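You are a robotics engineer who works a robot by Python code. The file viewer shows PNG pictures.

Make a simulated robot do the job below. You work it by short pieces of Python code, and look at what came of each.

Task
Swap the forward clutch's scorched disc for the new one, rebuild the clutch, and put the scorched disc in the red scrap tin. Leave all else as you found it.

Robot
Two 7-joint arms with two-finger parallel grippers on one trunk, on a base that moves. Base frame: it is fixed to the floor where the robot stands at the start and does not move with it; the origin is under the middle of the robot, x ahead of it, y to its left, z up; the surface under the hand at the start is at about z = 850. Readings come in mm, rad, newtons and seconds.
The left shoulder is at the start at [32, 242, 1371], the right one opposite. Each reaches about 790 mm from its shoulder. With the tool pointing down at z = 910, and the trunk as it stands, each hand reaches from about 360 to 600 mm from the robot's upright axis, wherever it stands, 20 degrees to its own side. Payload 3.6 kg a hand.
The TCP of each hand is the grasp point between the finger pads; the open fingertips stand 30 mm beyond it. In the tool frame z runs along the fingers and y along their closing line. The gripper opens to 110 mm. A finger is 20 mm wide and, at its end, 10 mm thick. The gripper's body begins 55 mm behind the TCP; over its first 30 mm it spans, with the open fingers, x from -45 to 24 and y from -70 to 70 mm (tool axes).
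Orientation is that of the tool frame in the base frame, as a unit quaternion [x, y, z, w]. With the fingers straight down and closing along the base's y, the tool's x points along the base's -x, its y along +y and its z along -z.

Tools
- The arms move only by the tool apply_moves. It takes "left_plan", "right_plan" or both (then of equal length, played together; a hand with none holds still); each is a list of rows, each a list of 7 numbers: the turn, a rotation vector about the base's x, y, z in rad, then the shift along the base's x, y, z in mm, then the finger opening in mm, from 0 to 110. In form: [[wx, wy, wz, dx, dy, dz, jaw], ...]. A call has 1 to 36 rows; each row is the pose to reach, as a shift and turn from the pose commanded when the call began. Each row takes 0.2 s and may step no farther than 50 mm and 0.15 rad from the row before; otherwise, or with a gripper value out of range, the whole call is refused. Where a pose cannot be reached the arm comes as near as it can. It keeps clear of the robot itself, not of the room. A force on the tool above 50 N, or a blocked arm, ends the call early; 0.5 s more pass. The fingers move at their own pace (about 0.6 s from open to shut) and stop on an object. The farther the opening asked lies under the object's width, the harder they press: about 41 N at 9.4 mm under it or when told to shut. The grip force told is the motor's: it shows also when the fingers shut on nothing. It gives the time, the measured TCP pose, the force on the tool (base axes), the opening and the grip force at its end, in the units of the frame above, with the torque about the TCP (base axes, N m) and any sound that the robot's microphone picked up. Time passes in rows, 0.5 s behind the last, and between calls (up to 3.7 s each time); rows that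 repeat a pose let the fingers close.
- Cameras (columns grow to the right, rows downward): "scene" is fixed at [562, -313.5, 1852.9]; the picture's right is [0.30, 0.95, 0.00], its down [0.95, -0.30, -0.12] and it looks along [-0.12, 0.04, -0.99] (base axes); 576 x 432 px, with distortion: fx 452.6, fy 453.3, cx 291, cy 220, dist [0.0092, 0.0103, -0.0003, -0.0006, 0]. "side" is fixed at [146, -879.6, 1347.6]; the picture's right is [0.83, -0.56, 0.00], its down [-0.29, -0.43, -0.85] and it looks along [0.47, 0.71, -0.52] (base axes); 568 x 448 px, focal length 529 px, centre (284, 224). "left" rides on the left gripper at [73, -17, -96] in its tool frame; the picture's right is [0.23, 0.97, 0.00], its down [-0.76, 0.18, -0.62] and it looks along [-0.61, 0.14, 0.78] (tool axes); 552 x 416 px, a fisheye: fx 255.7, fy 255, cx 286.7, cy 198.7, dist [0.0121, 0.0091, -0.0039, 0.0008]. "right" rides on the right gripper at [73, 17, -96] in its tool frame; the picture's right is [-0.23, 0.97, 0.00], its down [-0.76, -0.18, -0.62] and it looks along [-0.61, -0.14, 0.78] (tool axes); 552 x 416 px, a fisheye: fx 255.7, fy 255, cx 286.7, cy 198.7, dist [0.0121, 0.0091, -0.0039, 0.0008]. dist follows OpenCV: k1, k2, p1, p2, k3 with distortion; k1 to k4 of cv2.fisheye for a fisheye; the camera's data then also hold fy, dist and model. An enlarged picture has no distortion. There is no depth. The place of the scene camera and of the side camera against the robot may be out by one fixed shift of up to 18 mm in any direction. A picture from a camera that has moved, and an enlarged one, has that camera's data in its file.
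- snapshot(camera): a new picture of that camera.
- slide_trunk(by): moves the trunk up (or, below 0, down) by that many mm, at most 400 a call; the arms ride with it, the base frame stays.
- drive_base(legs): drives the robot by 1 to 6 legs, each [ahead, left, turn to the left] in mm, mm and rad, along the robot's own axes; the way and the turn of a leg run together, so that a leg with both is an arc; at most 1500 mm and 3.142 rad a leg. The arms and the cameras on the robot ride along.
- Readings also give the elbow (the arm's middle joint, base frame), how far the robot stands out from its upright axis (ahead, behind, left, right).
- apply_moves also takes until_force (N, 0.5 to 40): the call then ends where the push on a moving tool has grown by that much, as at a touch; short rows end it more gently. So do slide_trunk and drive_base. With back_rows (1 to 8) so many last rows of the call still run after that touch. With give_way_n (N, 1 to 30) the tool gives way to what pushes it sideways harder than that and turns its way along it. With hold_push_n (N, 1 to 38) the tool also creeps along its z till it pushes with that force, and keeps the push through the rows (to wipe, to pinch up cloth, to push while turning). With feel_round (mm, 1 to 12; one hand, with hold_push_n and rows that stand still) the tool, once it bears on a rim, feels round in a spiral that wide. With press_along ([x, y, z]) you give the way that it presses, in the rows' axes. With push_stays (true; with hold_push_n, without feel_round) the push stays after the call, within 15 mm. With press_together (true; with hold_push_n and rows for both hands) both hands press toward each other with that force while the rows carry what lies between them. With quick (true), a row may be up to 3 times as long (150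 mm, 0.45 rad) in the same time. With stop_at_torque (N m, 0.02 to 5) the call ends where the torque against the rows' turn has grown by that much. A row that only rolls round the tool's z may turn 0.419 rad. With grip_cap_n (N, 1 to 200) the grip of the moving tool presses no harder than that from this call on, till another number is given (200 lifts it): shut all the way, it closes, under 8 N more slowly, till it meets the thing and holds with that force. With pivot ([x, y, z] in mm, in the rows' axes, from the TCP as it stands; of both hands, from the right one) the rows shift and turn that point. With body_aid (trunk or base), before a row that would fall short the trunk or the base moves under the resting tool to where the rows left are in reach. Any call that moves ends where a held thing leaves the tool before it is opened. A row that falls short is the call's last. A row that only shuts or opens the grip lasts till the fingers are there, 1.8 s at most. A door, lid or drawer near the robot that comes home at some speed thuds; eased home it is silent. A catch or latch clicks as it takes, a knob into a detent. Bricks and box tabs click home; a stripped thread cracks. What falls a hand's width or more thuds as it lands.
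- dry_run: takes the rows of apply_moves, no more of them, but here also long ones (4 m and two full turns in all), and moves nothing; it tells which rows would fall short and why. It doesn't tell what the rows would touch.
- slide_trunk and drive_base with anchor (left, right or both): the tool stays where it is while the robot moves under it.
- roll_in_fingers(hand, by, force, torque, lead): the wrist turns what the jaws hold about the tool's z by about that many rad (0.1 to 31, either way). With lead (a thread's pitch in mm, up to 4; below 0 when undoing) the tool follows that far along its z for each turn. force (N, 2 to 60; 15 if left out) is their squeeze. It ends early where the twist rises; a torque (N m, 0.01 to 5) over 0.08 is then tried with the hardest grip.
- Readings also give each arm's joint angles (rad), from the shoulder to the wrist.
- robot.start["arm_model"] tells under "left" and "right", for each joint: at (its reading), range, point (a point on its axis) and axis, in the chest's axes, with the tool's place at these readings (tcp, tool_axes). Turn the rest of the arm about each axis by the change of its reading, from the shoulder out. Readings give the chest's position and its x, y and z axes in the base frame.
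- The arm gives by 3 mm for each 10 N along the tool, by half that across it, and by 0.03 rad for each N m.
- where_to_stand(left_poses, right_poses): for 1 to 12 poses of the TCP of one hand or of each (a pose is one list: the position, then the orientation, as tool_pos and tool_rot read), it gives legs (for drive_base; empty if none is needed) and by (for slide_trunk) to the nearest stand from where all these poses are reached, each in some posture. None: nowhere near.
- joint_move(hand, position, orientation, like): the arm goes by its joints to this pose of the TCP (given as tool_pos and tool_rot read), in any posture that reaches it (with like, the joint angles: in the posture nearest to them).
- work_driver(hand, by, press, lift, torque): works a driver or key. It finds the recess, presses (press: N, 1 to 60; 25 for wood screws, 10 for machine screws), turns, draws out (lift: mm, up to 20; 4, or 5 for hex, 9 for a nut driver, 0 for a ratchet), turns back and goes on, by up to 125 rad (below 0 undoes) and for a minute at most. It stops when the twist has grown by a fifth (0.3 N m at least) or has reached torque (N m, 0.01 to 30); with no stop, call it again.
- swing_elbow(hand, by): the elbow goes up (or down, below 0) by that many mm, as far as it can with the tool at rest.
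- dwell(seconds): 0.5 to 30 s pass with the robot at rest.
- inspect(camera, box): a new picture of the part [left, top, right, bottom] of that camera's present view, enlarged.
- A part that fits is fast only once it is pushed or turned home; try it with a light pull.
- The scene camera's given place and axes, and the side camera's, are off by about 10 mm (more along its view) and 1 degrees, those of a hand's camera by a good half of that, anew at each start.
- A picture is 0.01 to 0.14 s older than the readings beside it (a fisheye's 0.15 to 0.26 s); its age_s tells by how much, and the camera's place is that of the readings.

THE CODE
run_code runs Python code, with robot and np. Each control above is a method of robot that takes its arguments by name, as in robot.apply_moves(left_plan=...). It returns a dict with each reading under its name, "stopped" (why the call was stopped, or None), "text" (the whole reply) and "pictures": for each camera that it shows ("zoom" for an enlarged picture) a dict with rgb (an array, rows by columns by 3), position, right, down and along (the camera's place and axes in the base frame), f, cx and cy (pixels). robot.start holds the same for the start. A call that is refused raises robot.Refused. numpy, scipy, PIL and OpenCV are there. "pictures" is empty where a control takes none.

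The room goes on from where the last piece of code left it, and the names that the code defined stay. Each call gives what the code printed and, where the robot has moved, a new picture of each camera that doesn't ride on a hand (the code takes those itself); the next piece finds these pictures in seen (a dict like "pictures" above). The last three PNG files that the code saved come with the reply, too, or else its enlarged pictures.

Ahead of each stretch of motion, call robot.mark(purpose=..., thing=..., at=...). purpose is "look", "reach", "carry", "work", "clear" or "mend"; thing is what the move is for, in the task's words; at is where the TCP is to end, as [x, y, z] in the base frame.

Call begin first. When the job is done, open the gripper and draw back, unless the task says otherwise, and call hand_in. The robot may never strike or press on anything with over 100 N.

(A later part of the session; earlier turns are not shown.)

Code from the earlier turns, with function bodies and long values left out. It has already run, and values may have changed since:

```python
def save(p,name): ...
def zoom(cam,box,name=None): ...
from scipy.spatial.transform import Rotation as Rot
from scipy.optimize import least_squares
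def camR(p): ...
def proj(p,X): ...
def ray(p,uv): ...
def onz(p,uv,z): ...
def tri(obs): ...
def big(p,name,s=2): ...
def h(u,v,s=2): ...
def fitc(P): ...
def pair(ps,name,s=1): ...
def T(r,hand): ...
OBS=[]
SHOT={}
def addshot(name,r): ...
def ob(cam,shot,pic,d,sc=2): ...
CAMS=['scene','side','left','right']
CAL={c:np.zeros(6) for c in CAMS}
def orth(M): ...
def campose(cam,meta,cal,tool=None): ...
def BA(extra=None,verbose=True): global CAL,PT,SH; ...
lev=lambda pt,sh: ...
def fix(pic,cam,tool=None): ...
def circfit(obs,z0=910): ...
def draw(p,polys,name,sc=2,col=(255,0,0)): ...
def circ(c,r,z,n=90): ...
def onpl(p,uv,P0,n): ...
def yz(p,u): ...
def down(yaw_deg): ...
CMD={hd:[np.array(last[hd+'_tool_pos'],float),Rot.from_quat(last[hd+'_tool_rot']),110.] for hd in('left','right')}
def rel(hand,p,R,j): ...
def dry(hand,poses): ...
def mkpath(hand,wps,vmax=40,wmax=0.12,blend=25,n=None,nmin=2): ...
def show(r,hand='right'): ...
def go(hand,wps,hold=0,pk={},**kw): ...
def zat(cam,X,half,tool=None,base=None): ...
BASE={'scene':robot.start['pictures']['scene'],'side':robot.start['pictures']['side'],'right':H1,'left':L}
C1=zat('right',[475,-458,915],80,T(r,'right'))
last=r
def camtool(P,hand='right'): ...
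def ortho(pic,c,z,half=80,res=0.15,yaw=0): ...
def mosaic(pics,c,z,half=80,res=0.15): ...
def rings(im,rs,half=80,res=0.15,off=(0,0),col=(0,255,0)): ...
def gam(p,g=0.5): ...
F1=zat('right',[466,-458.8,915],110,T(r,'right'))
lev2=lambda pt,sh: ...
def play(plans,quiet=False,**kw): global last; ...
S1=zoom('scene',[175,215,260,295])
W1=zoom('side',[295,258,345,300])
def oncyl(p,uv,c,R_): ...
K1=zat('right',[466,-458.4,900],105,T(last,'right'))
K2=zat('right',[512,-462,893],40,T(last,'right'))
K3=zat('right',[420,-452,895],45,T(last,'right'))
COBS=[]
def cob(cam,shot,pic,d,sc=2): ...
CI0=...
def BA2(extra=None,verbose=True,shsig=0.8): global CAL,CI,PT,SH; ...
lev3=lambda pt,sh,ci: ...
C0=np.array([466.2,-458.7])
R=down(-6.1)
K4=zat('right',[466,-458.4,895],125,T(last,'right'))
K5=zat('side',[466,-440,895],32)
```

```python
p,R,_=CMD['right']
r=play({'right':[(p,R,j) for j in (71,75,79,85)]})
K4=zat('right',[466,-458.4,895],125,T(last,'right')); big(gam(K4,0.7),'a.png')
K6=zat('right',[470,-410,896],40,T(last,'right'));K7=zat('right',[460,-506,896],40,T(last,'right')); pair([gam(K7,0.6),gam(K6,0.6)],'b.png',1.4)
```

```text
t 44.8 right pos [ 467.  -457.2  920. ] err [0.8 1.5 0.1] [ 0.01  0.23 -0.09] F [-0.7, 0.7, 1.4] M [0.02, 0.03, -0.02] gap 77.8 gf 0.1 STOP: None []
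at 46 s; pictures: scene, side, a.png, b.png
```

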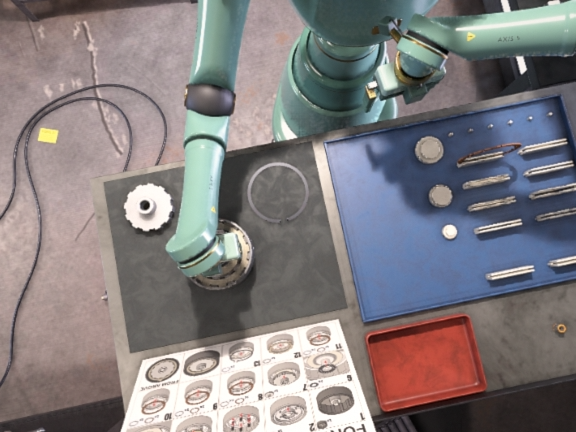

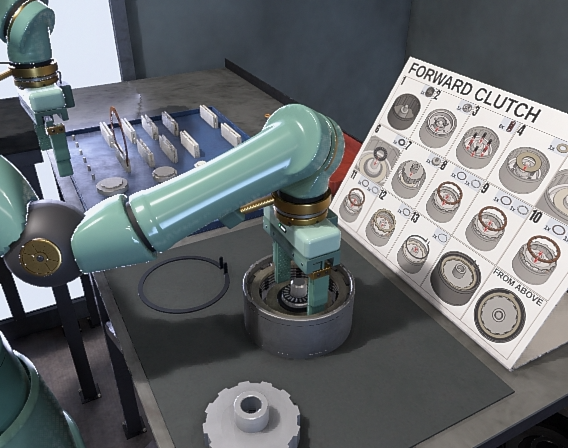

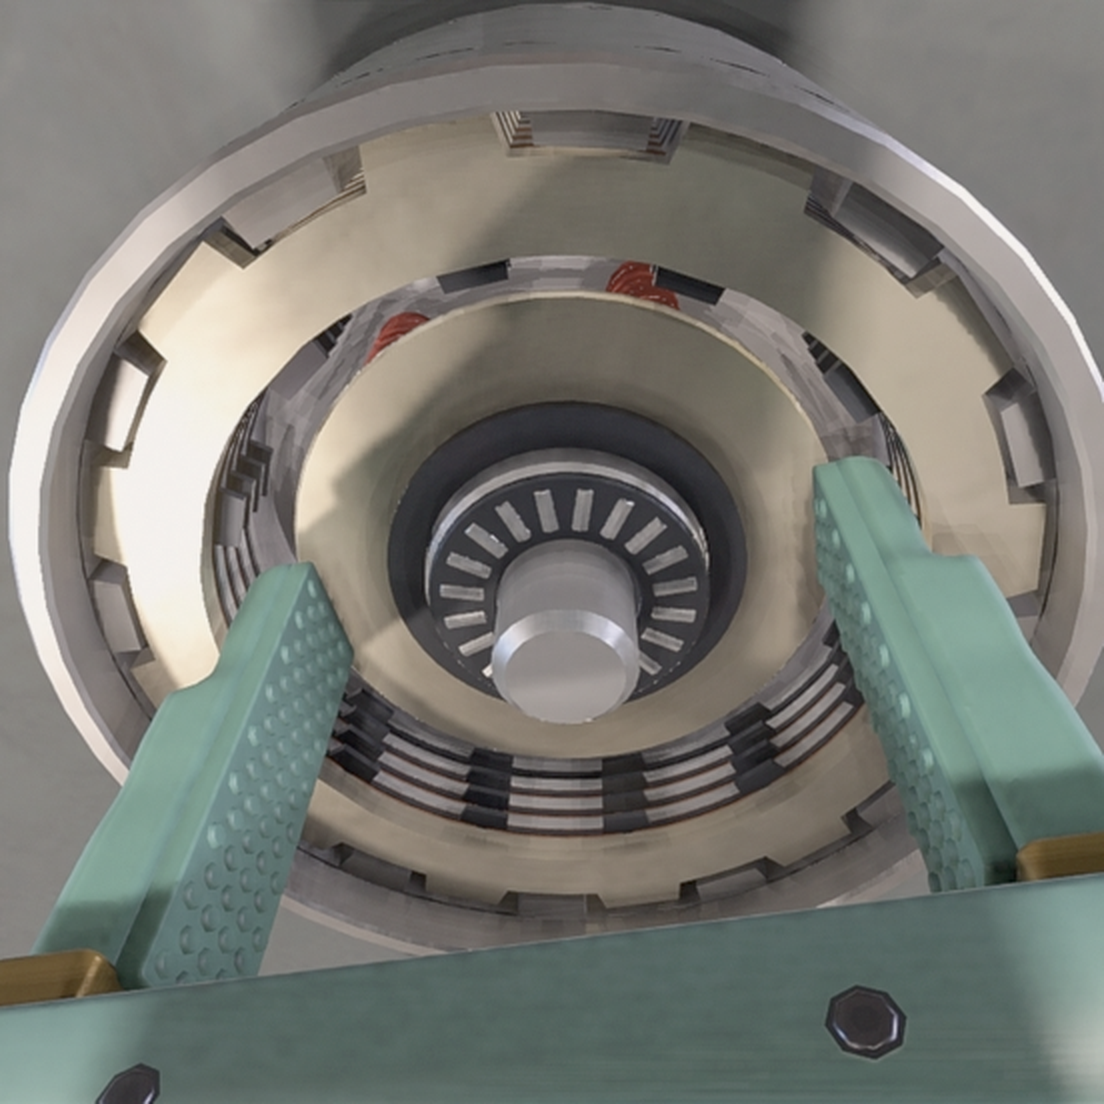

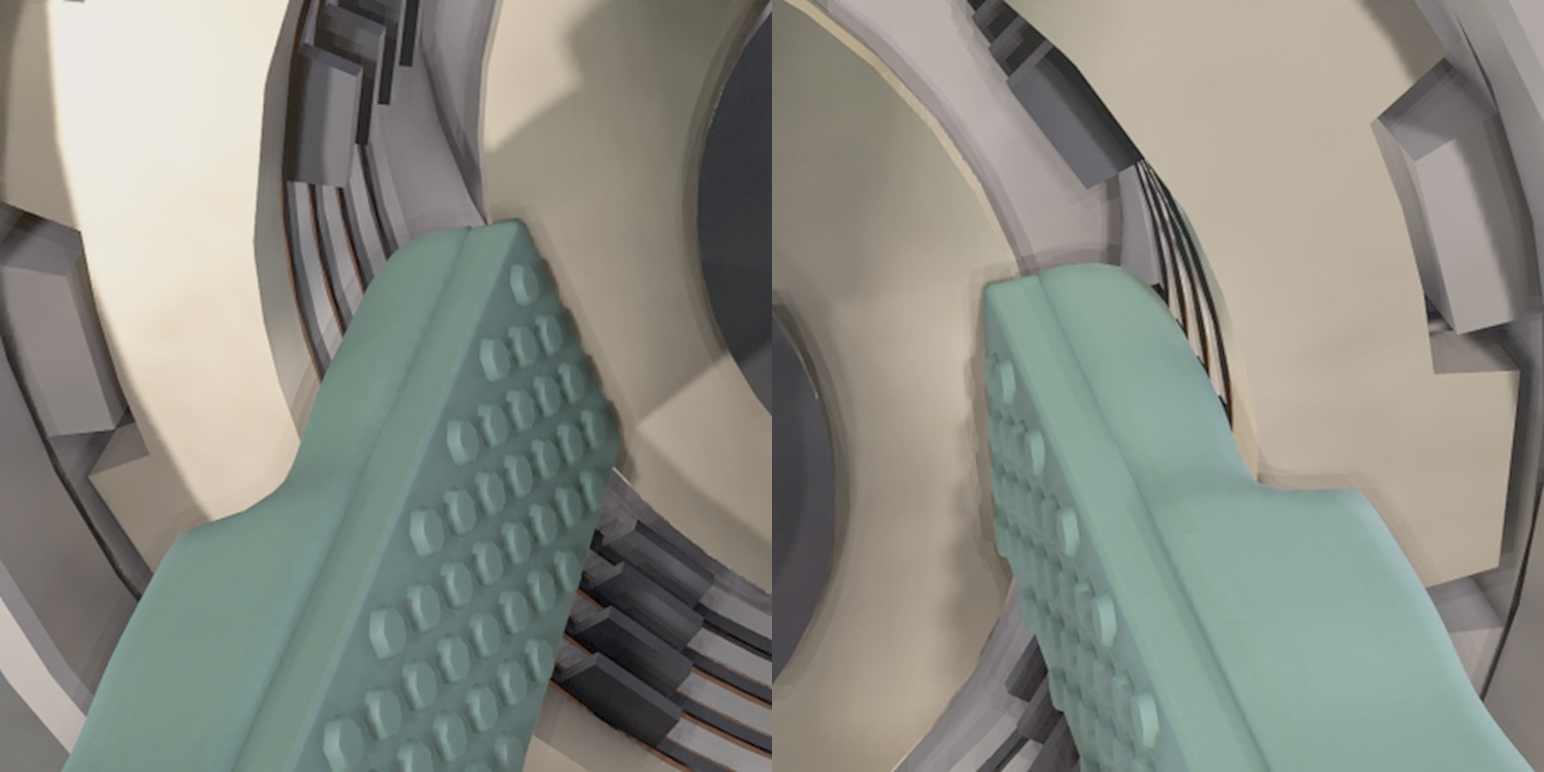

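```python
robot.mark(purpose='carry',thing="plates above the scorched disc",at=[532,-306,881])
r=play({'right':[([*C0,z],R,85) for z in (921,923,926,930,934,938,943,948,953,958,963,968)]},until_force=12)
K4=zat('right',[466,-458.4,925],125,T(last,'right')); big(gam(K4,0.7),'a.png')
K5=zat('side',[466,-458,920],68); big(gam(K5,0.6),'b.png')
```

```text
t 48.8 right pos [ 467.2 -457.2  967.1] err [ 1.   1.5 -0.9] [ 0.01  0.23 -0.09] F [0.4, 0.1, -4.5] M [-0.03, 0.02, 0.0] gap 77.8 gf 0.0 STOP: None []
at 50 s; pictures: scene, side, a.png, b.png
```

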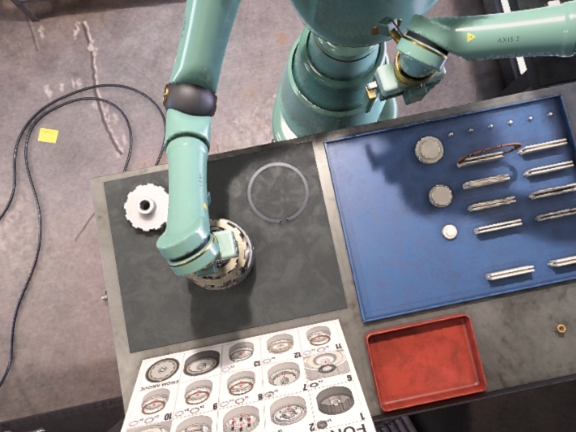

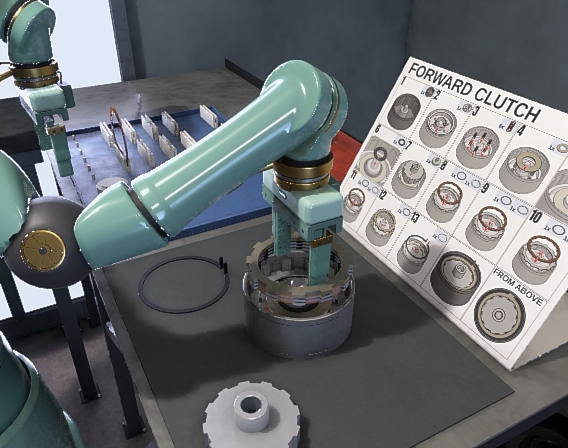

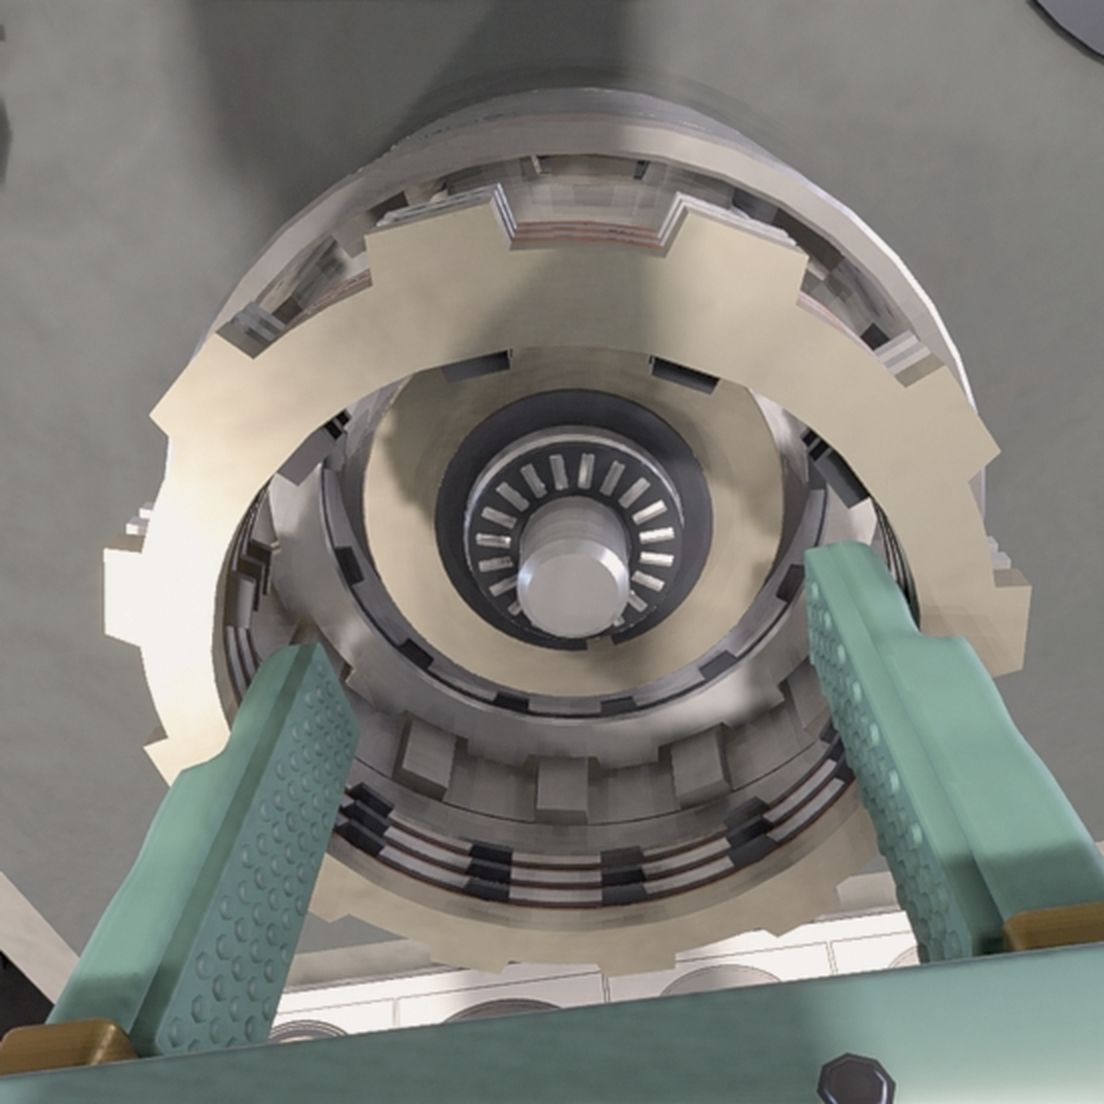

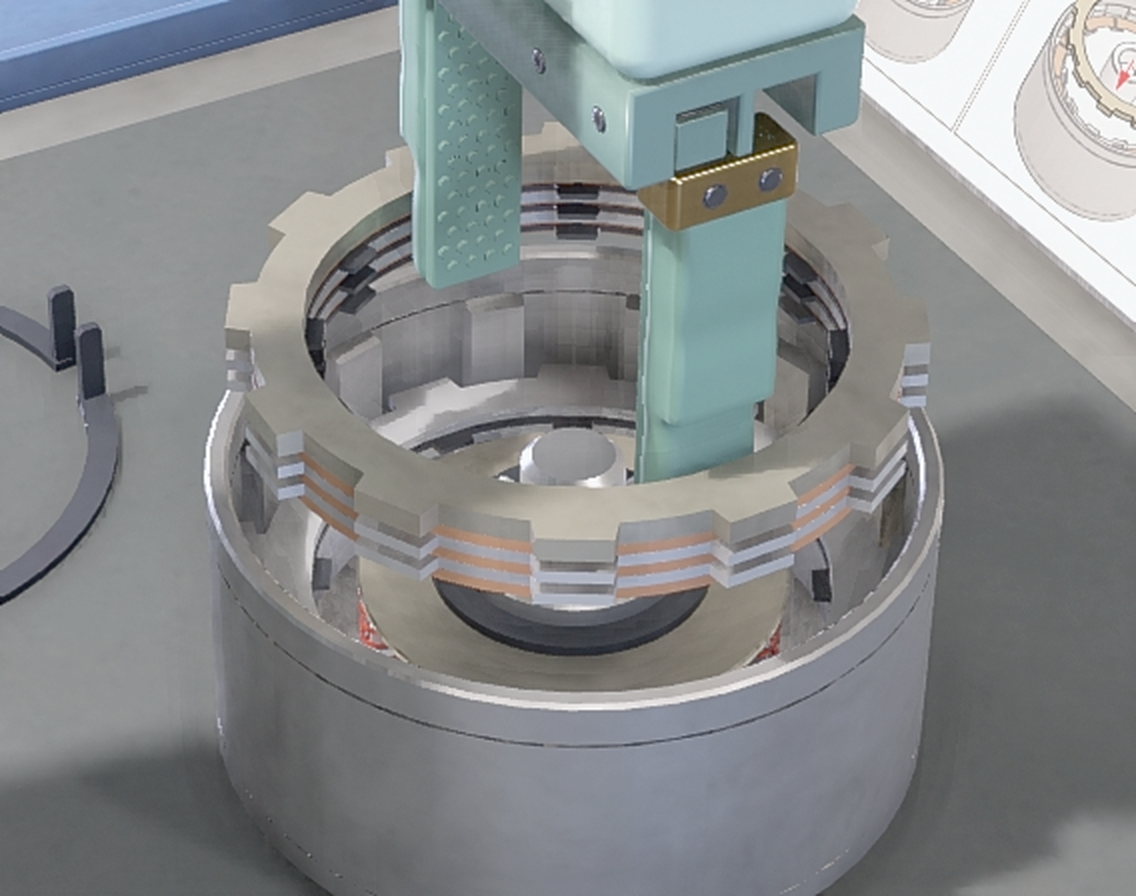

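```python
STACK_REF=K4
A=np.array([534,-304.])
r=go('right',[([*A,968],R,85),([*A,890],R,85)],pk=dict(vmax=22,blend=14))
r=play({'right':[([*A,z],R,85) for z in (886,884,882.5,881,880,879,878,877,876,875)]},until_force=6)
print(CMD['right'][0],r['right_elbow'])
K5=zat('side',[*A,865],62); big(gam(K5,0.6),'b.png',1)
S2=zoom('scene',[175,215,260,295]); big(gam(S2,0.7),'a.png')
W3=zoom('side',[268,258,332,308]); big(gam(W3,0.7),'c.png')
```

```text
t 55.0 right pos [ 534.9 -301.6  889.6] err [ 0.9  2.4 -0.4] [ 0.13  0.22 -0.21] F [-0.2, 0.3, -4.4] M [0.02, 0.01, 0.02] gap 77.8 gf 0.1 STOP: None []
t 57.0 right pos [ 535.  -303.8  883.4] err [1.  0.2 0. ] [ 0.01  0.11 -0.21] F [-0.7, 0.0, 0.9] M [-0.03, -0.03, -0.04] gap 77.8 gf 0.1 STOP: stopped in row 7 (right hand): the force on the tool changed by as much as was asked; the commanded pose now lies on the row's line, as far along as the tool got []
[ 534.  -304.   883.4] [254.5, -261.2, 1031.7]
at 58 s; pictures: scene, side, b.png, a.png, c.png
```

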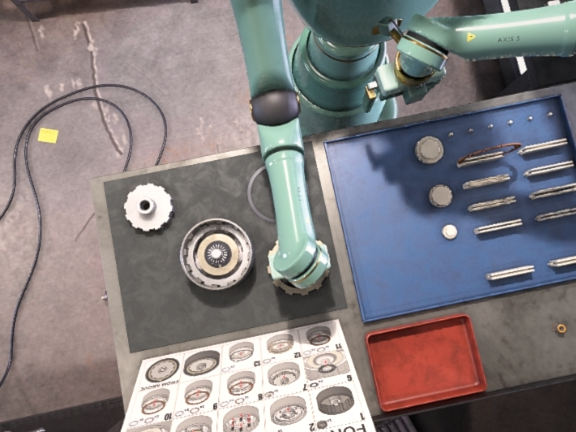

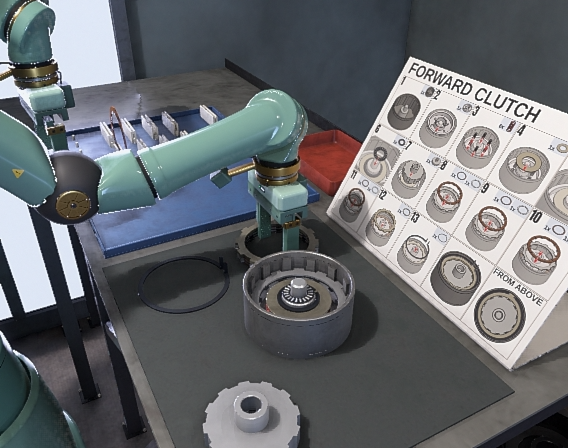

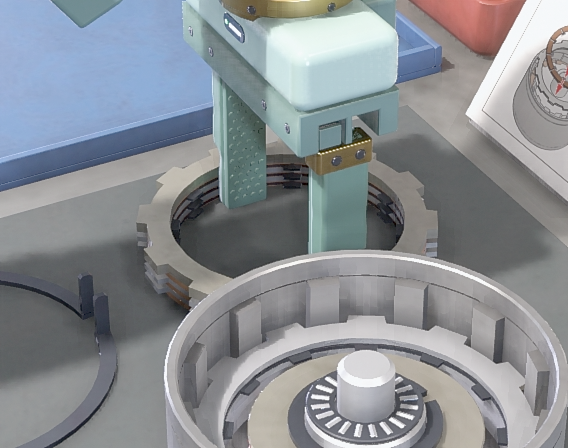

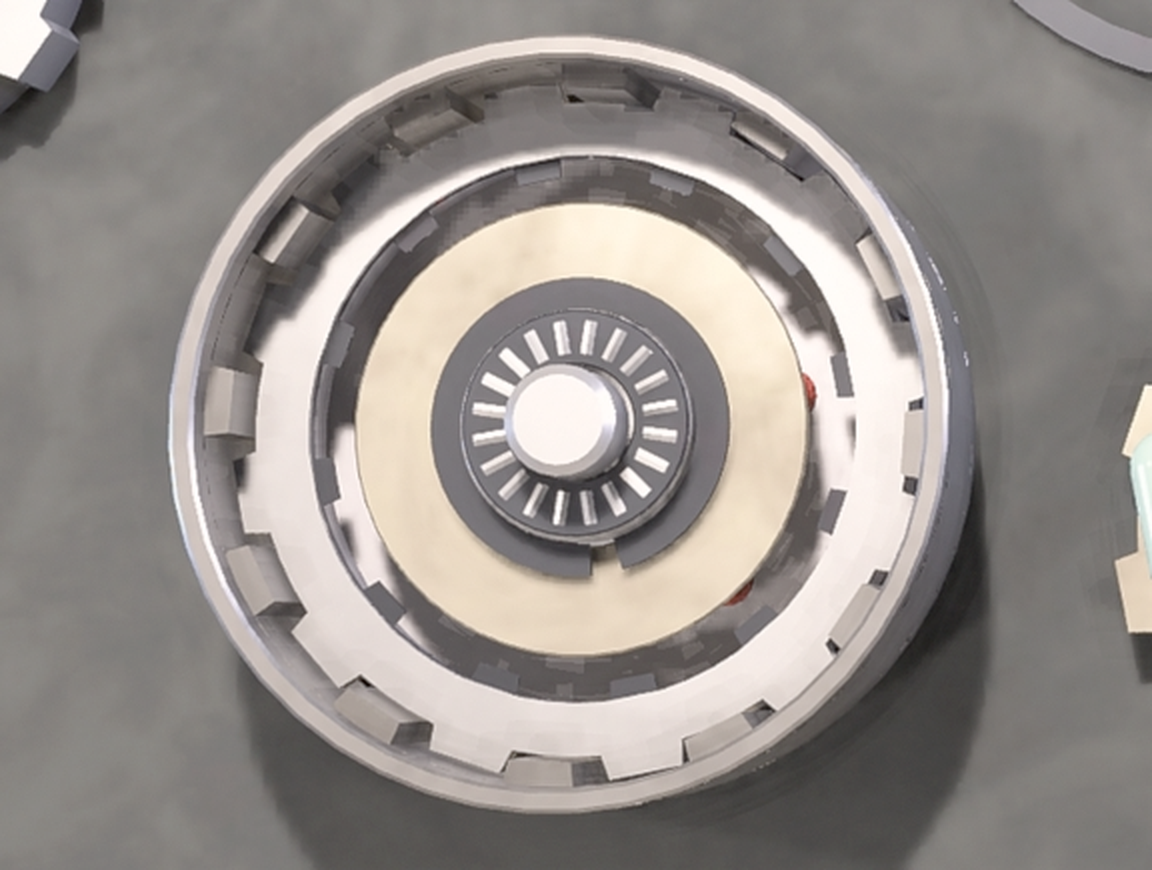

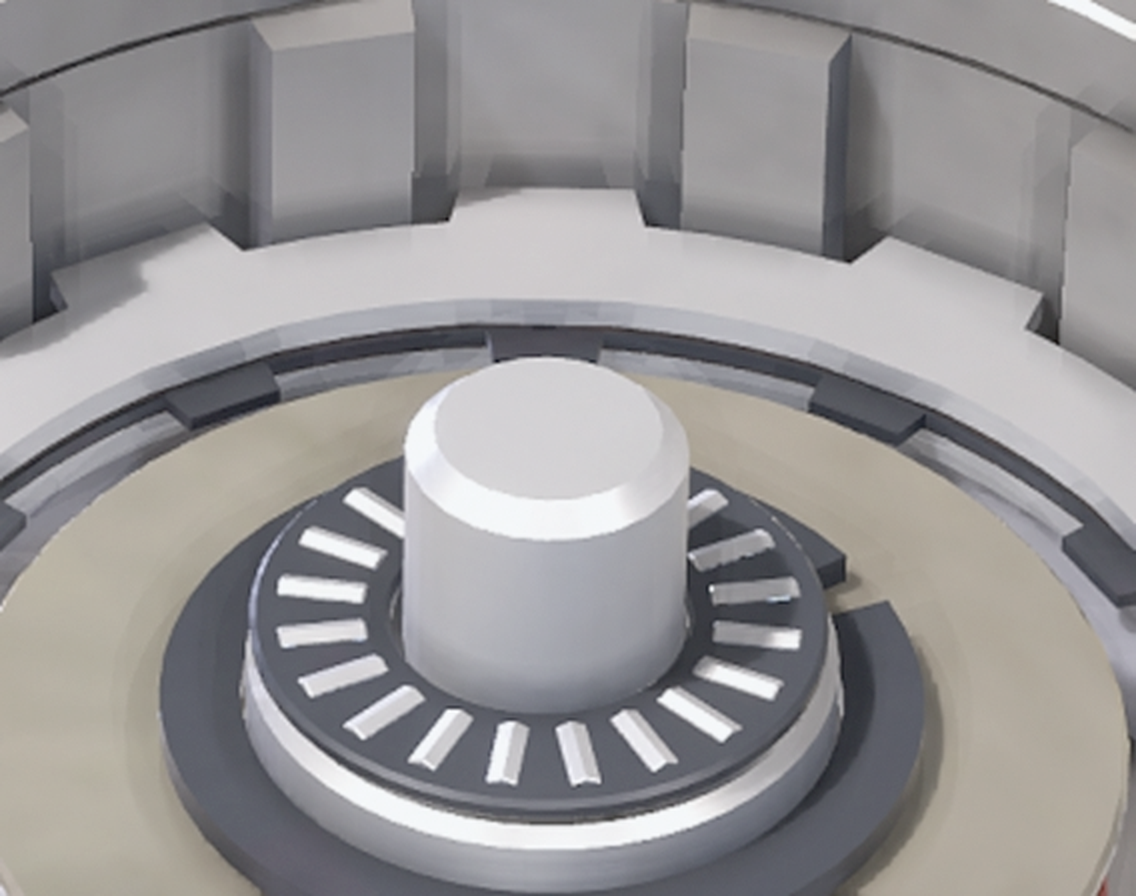

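```python
STACKPOSE=(CMD['right'][0].copy(),CMD['right'][1])
robot.mark(purpose='clear',thing="plates above the scorched disc",at=[*A,965])
p,R,_=CMD['right']
r=play({'right':[(p,R,68),(p+[0,0,6],R,68)]},quiet=True)
robot.mark(purpose='reach',thing="steel plate on the scorched disc",at=[*C0,917.7])
r=go('right',[([*A,966],R,68),([*C0,966],R,68),([*C0,926],R,68)],pk=dict(vmax=32,blend=14),hold=1)
K8=zat('right',[466,-458.4,895],125,T(last,'right')); big(gam(K8,0.7),'a.png')
W4=zoom('side',[268,258,332,308]); big(gam(W4,0.7),'c.png')
```

```text
t 62.3 right pos [ 466.5 -456.9  926.2] err [0.3 1.8 0.2] [ 0.13  0.22 -0.21] F [-0.7, -0.8, -0.3] M [0.04, -0.03, 0.0] gap 67.8 gf 0.0 STOP: None []
at 62 s; pictures: scene, side, a.png, c.png
```

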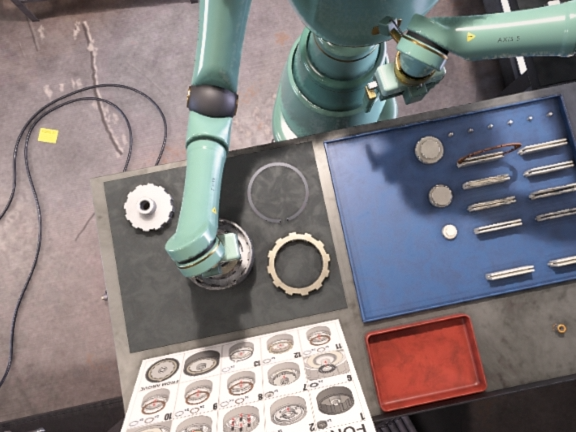

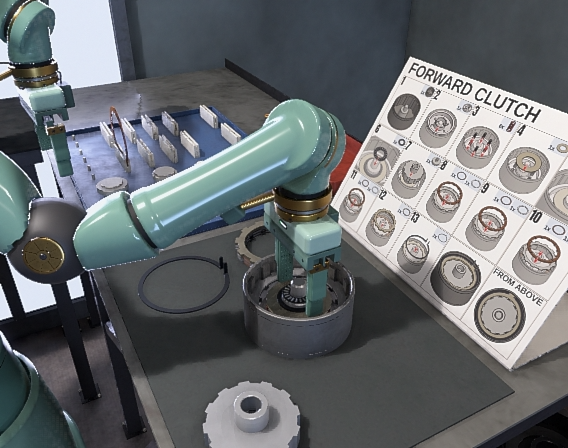

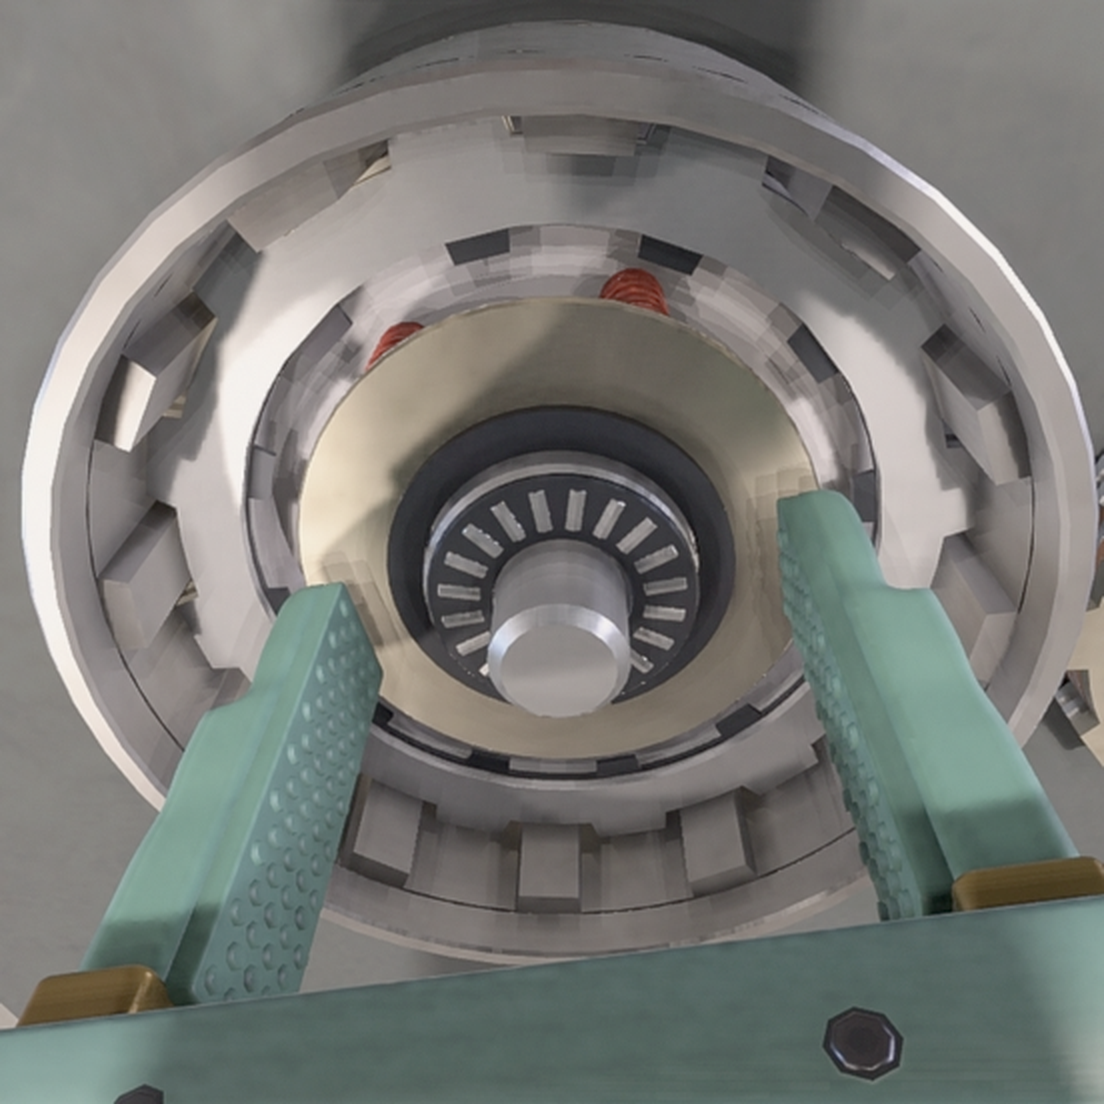

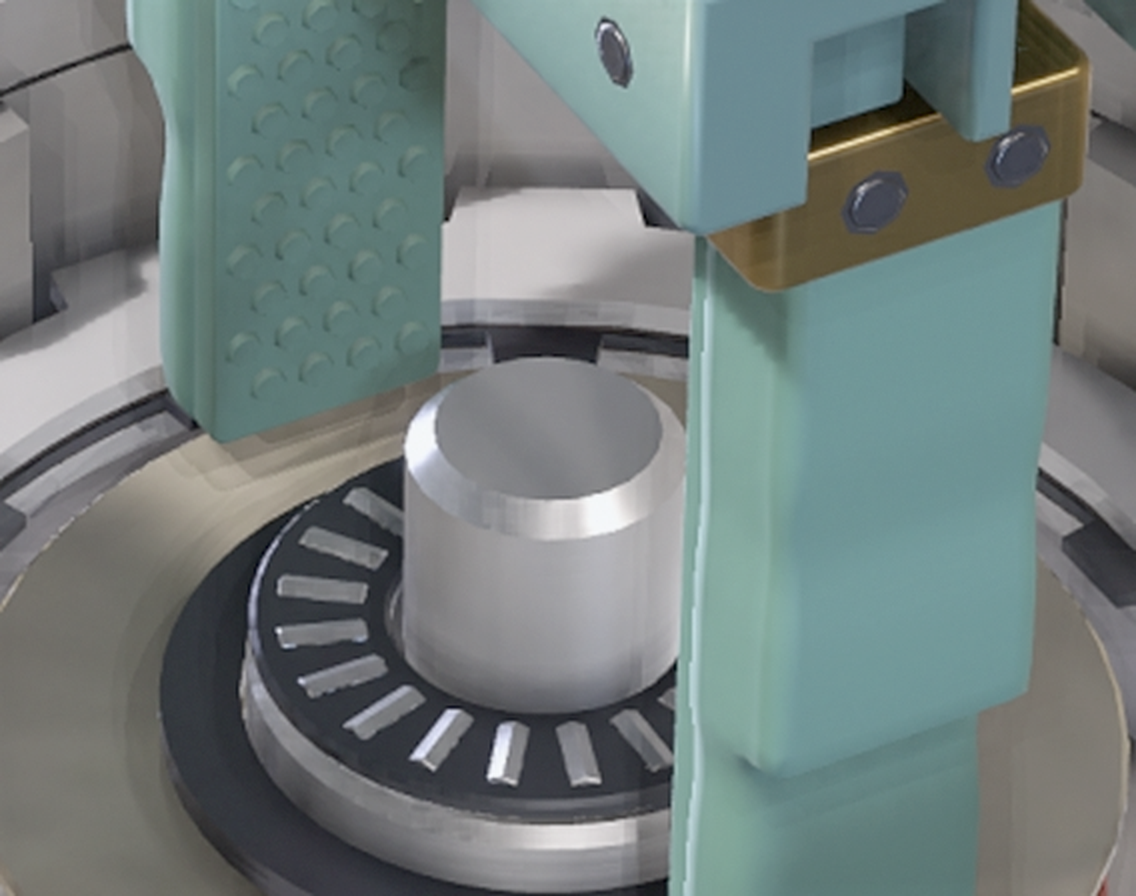

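```python
robot.mark(purpose='work',thing="spring retainer",at=[*C0,917.7])
C1_=C0+[-0.2,-0.6]
r=play({'right':[([*C1_,z],R,j) for z,j in ((923,76),(921,76),(920,76),(919,76),(918,76),(917,76),(916,76),(915.5,76),(915.5,76),(915.5,76))]},until_force=18)
print(r['text'][:700])
W5=zoom('side',[268,258,332,308]); big(gam(W5,0.7),'c.png')
```

```text
t 64.5 right pos [ 466.1 -458.7  920.8] err [0.1 0.6 5.3] [-0.01 -0.11 -0.21] F [0.6, 0.3, 9.2] M [0.0, -0.04, 0.01] gap 75.7 gf 0.2 STOP: None []
t: 64.5
left_tool_pos: [284.0, -23.5, 996.5]
left_tool_rot: [0.001, 1.0, 0.0, 0.0]
left_ft_force: [0.2, 1.1, -0.2]
left_mean force: [0.25, -0.1, -0.04]
left_moment: [-0.02, -0.02, 0.01]
left_finger_gap: 110.3
left_finger_force: 0.1
left_joint angles: [1.747, 0.066, -1.937, 2.04, 1.902, -1.429, 2.381]
left_elbow: [363.7, 235.3, 1292.9]
right_tool_pos: [466.1, -458.7, 920.8]
right_tool_rot: [0.055, 0.998, 0.0, 0.001]
right_ft_force: [0.6, 0.3, 9.2]
right_mean force: [0.7, -0.11, 10.37]
right_moment: [0.0, -0.04, 0.01]
right_finger_gap: 75.7
right_finger_force: 0.2
right_joint angles: [0.557, 0.375, 0.26, 1.395, 2.332, 2.552, 1.897]
right_elbow: [205.5, -363.5, 1029.4]
right joints allow a turn
at 65 s; pictures: scene, side, c.png
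```

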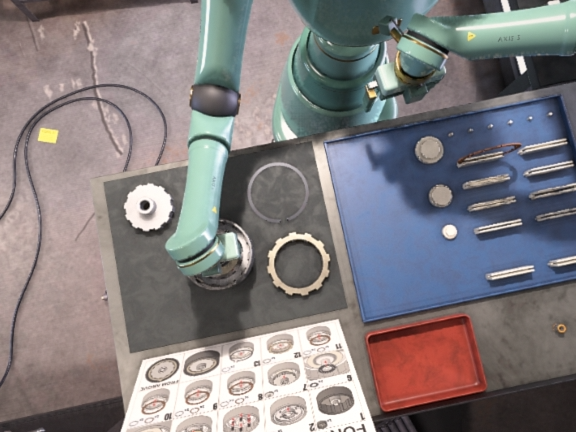

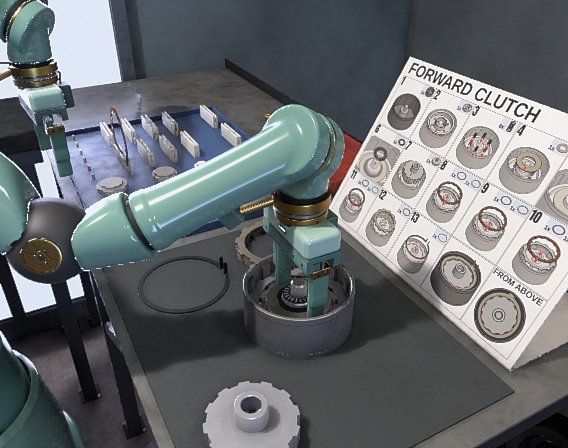

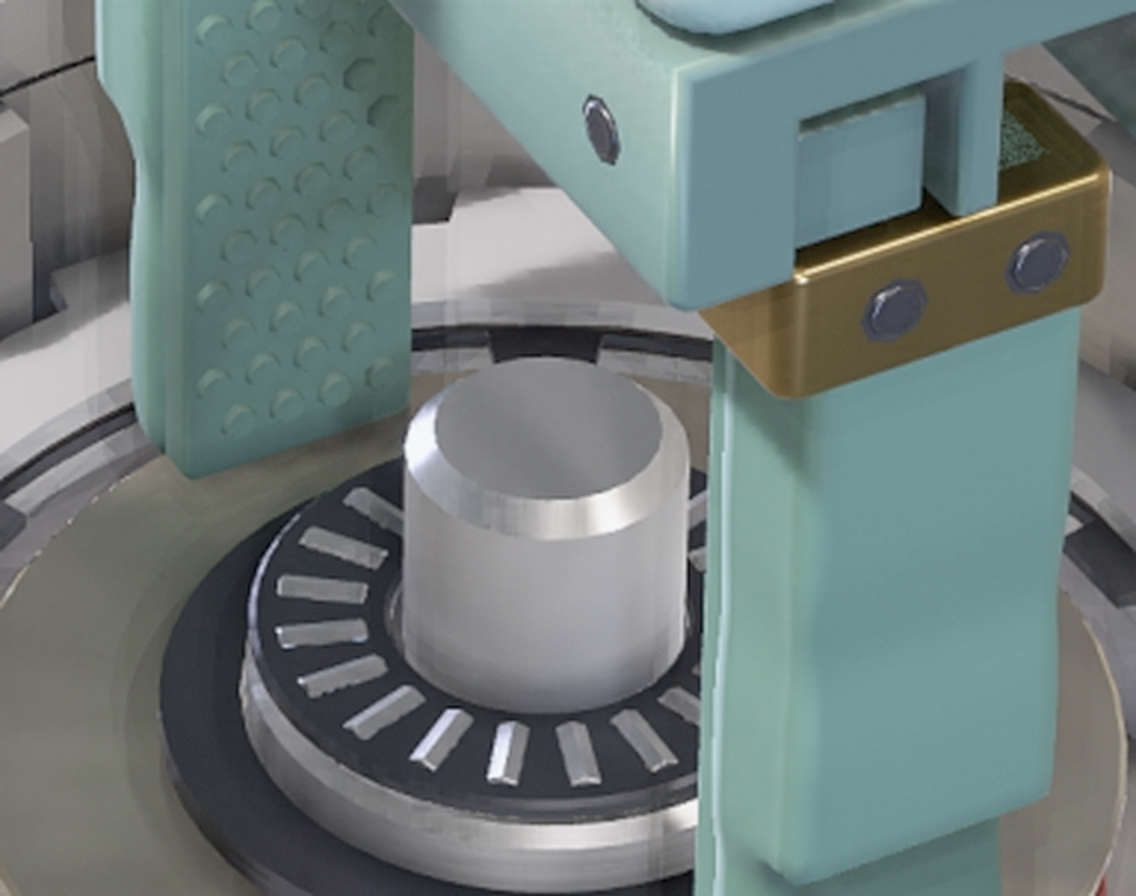

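```python
r=play({'right':[([*C1_,z],R,76) for z in (914,912.5,911,909.5,908,908,908,908)]},until_force=26)
print(r.get('right_mean force'))
W6=zoom('side',[268,258,332,308]); big(gam(W6,0.7),'c.png')
```

```text
t 66.3 right pos [ 466.1 -458.6  920.6] err [ 0.1  0.7 12.6] [-0.02 -0.34 -0.32] F [-1.8, -1.4, 27.7] M [0.08, 0.11, 0.02] gap 75.7 gf 0.5 STOP: None []
[-1.86, -0.08, 27.52]
at 66 s; pictures: scene, side, c.png
```

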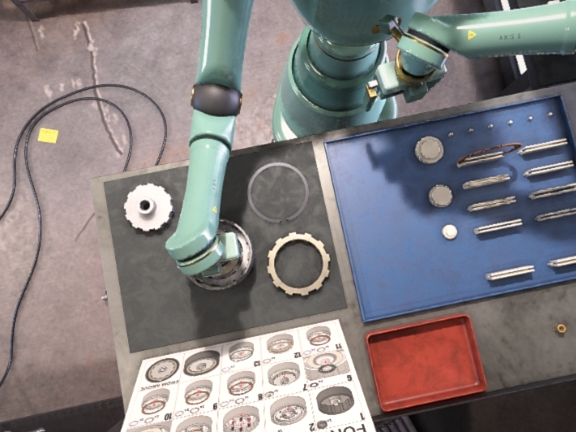

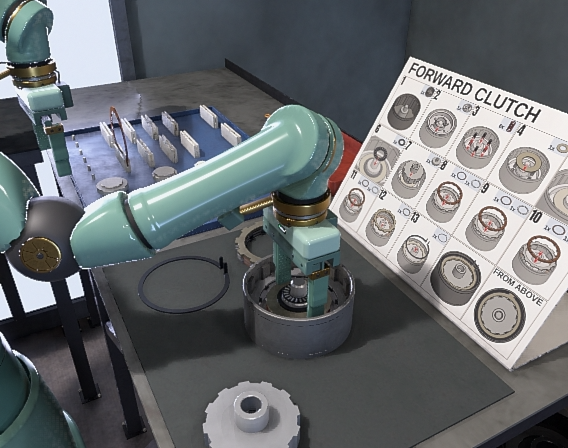

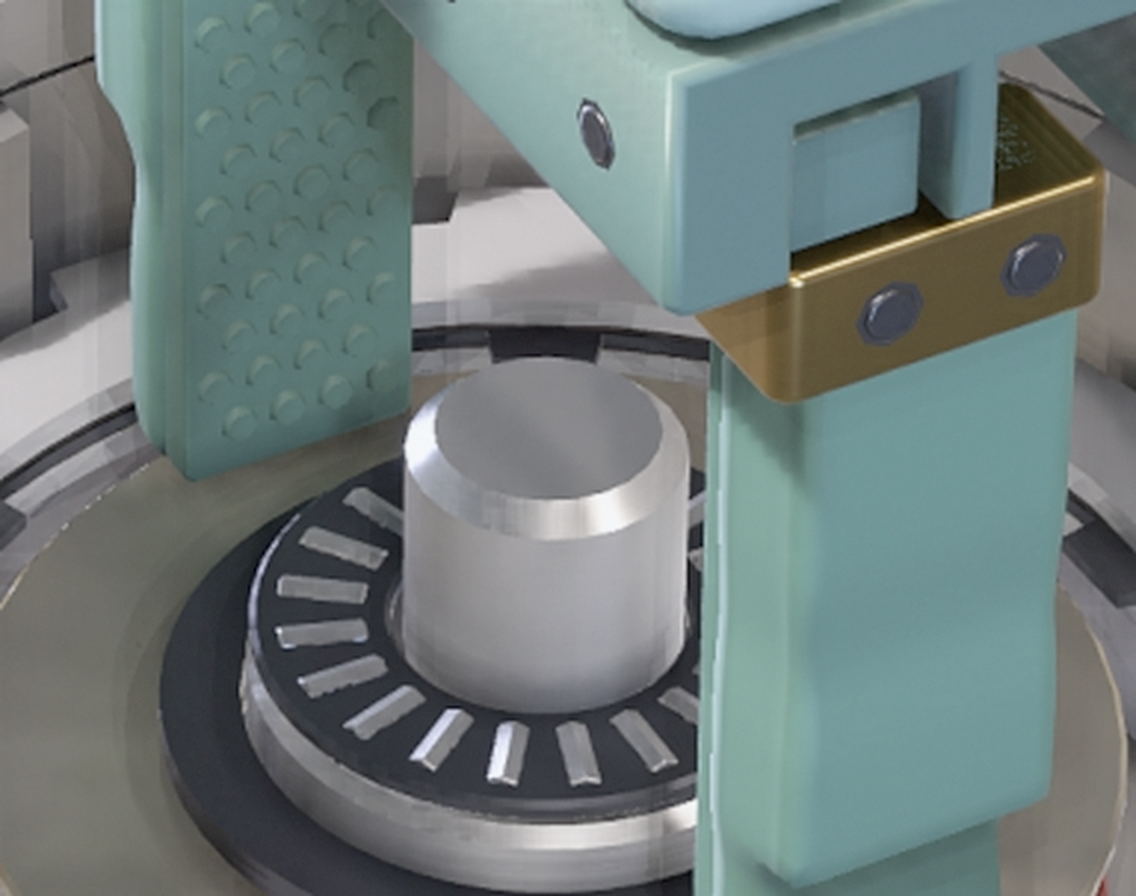

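```python
robot.mark(purpose='clear',thing="spring retainer",at=[*C1_,922])
r=play({'right':[([*C1_,z],R,76) for z in (912,917,921,922)]})
tl=T(last,'right')
M1=zat('right',[512,-463,888],38,tl); M2=zat('right',[419,-453,888],42,tl); M3=zat('right',[466,-458.4,895],125,tl)
big(gam(M1,0.6),'a.png'); big(gam(M2,0.6),'b.png'); big(gam(M3,0.7),'c.png'); print(camtool(M1)[0].round(1))
```

```text
t 67.3 right pos [ 466.1 -458.   921.7] err [ 0.1  1.3 -0.3] [ 0.01  0.23 -0.21] F [0.2, 0.6, 0.6] M [-0.02, 0.01, -0.02] gap 75.7 gf 0.0 STOP: None []
[ 466.3 -459.3  921.9]
at 67 s; pictures: scene, side, a.png, b.png, c.png
```

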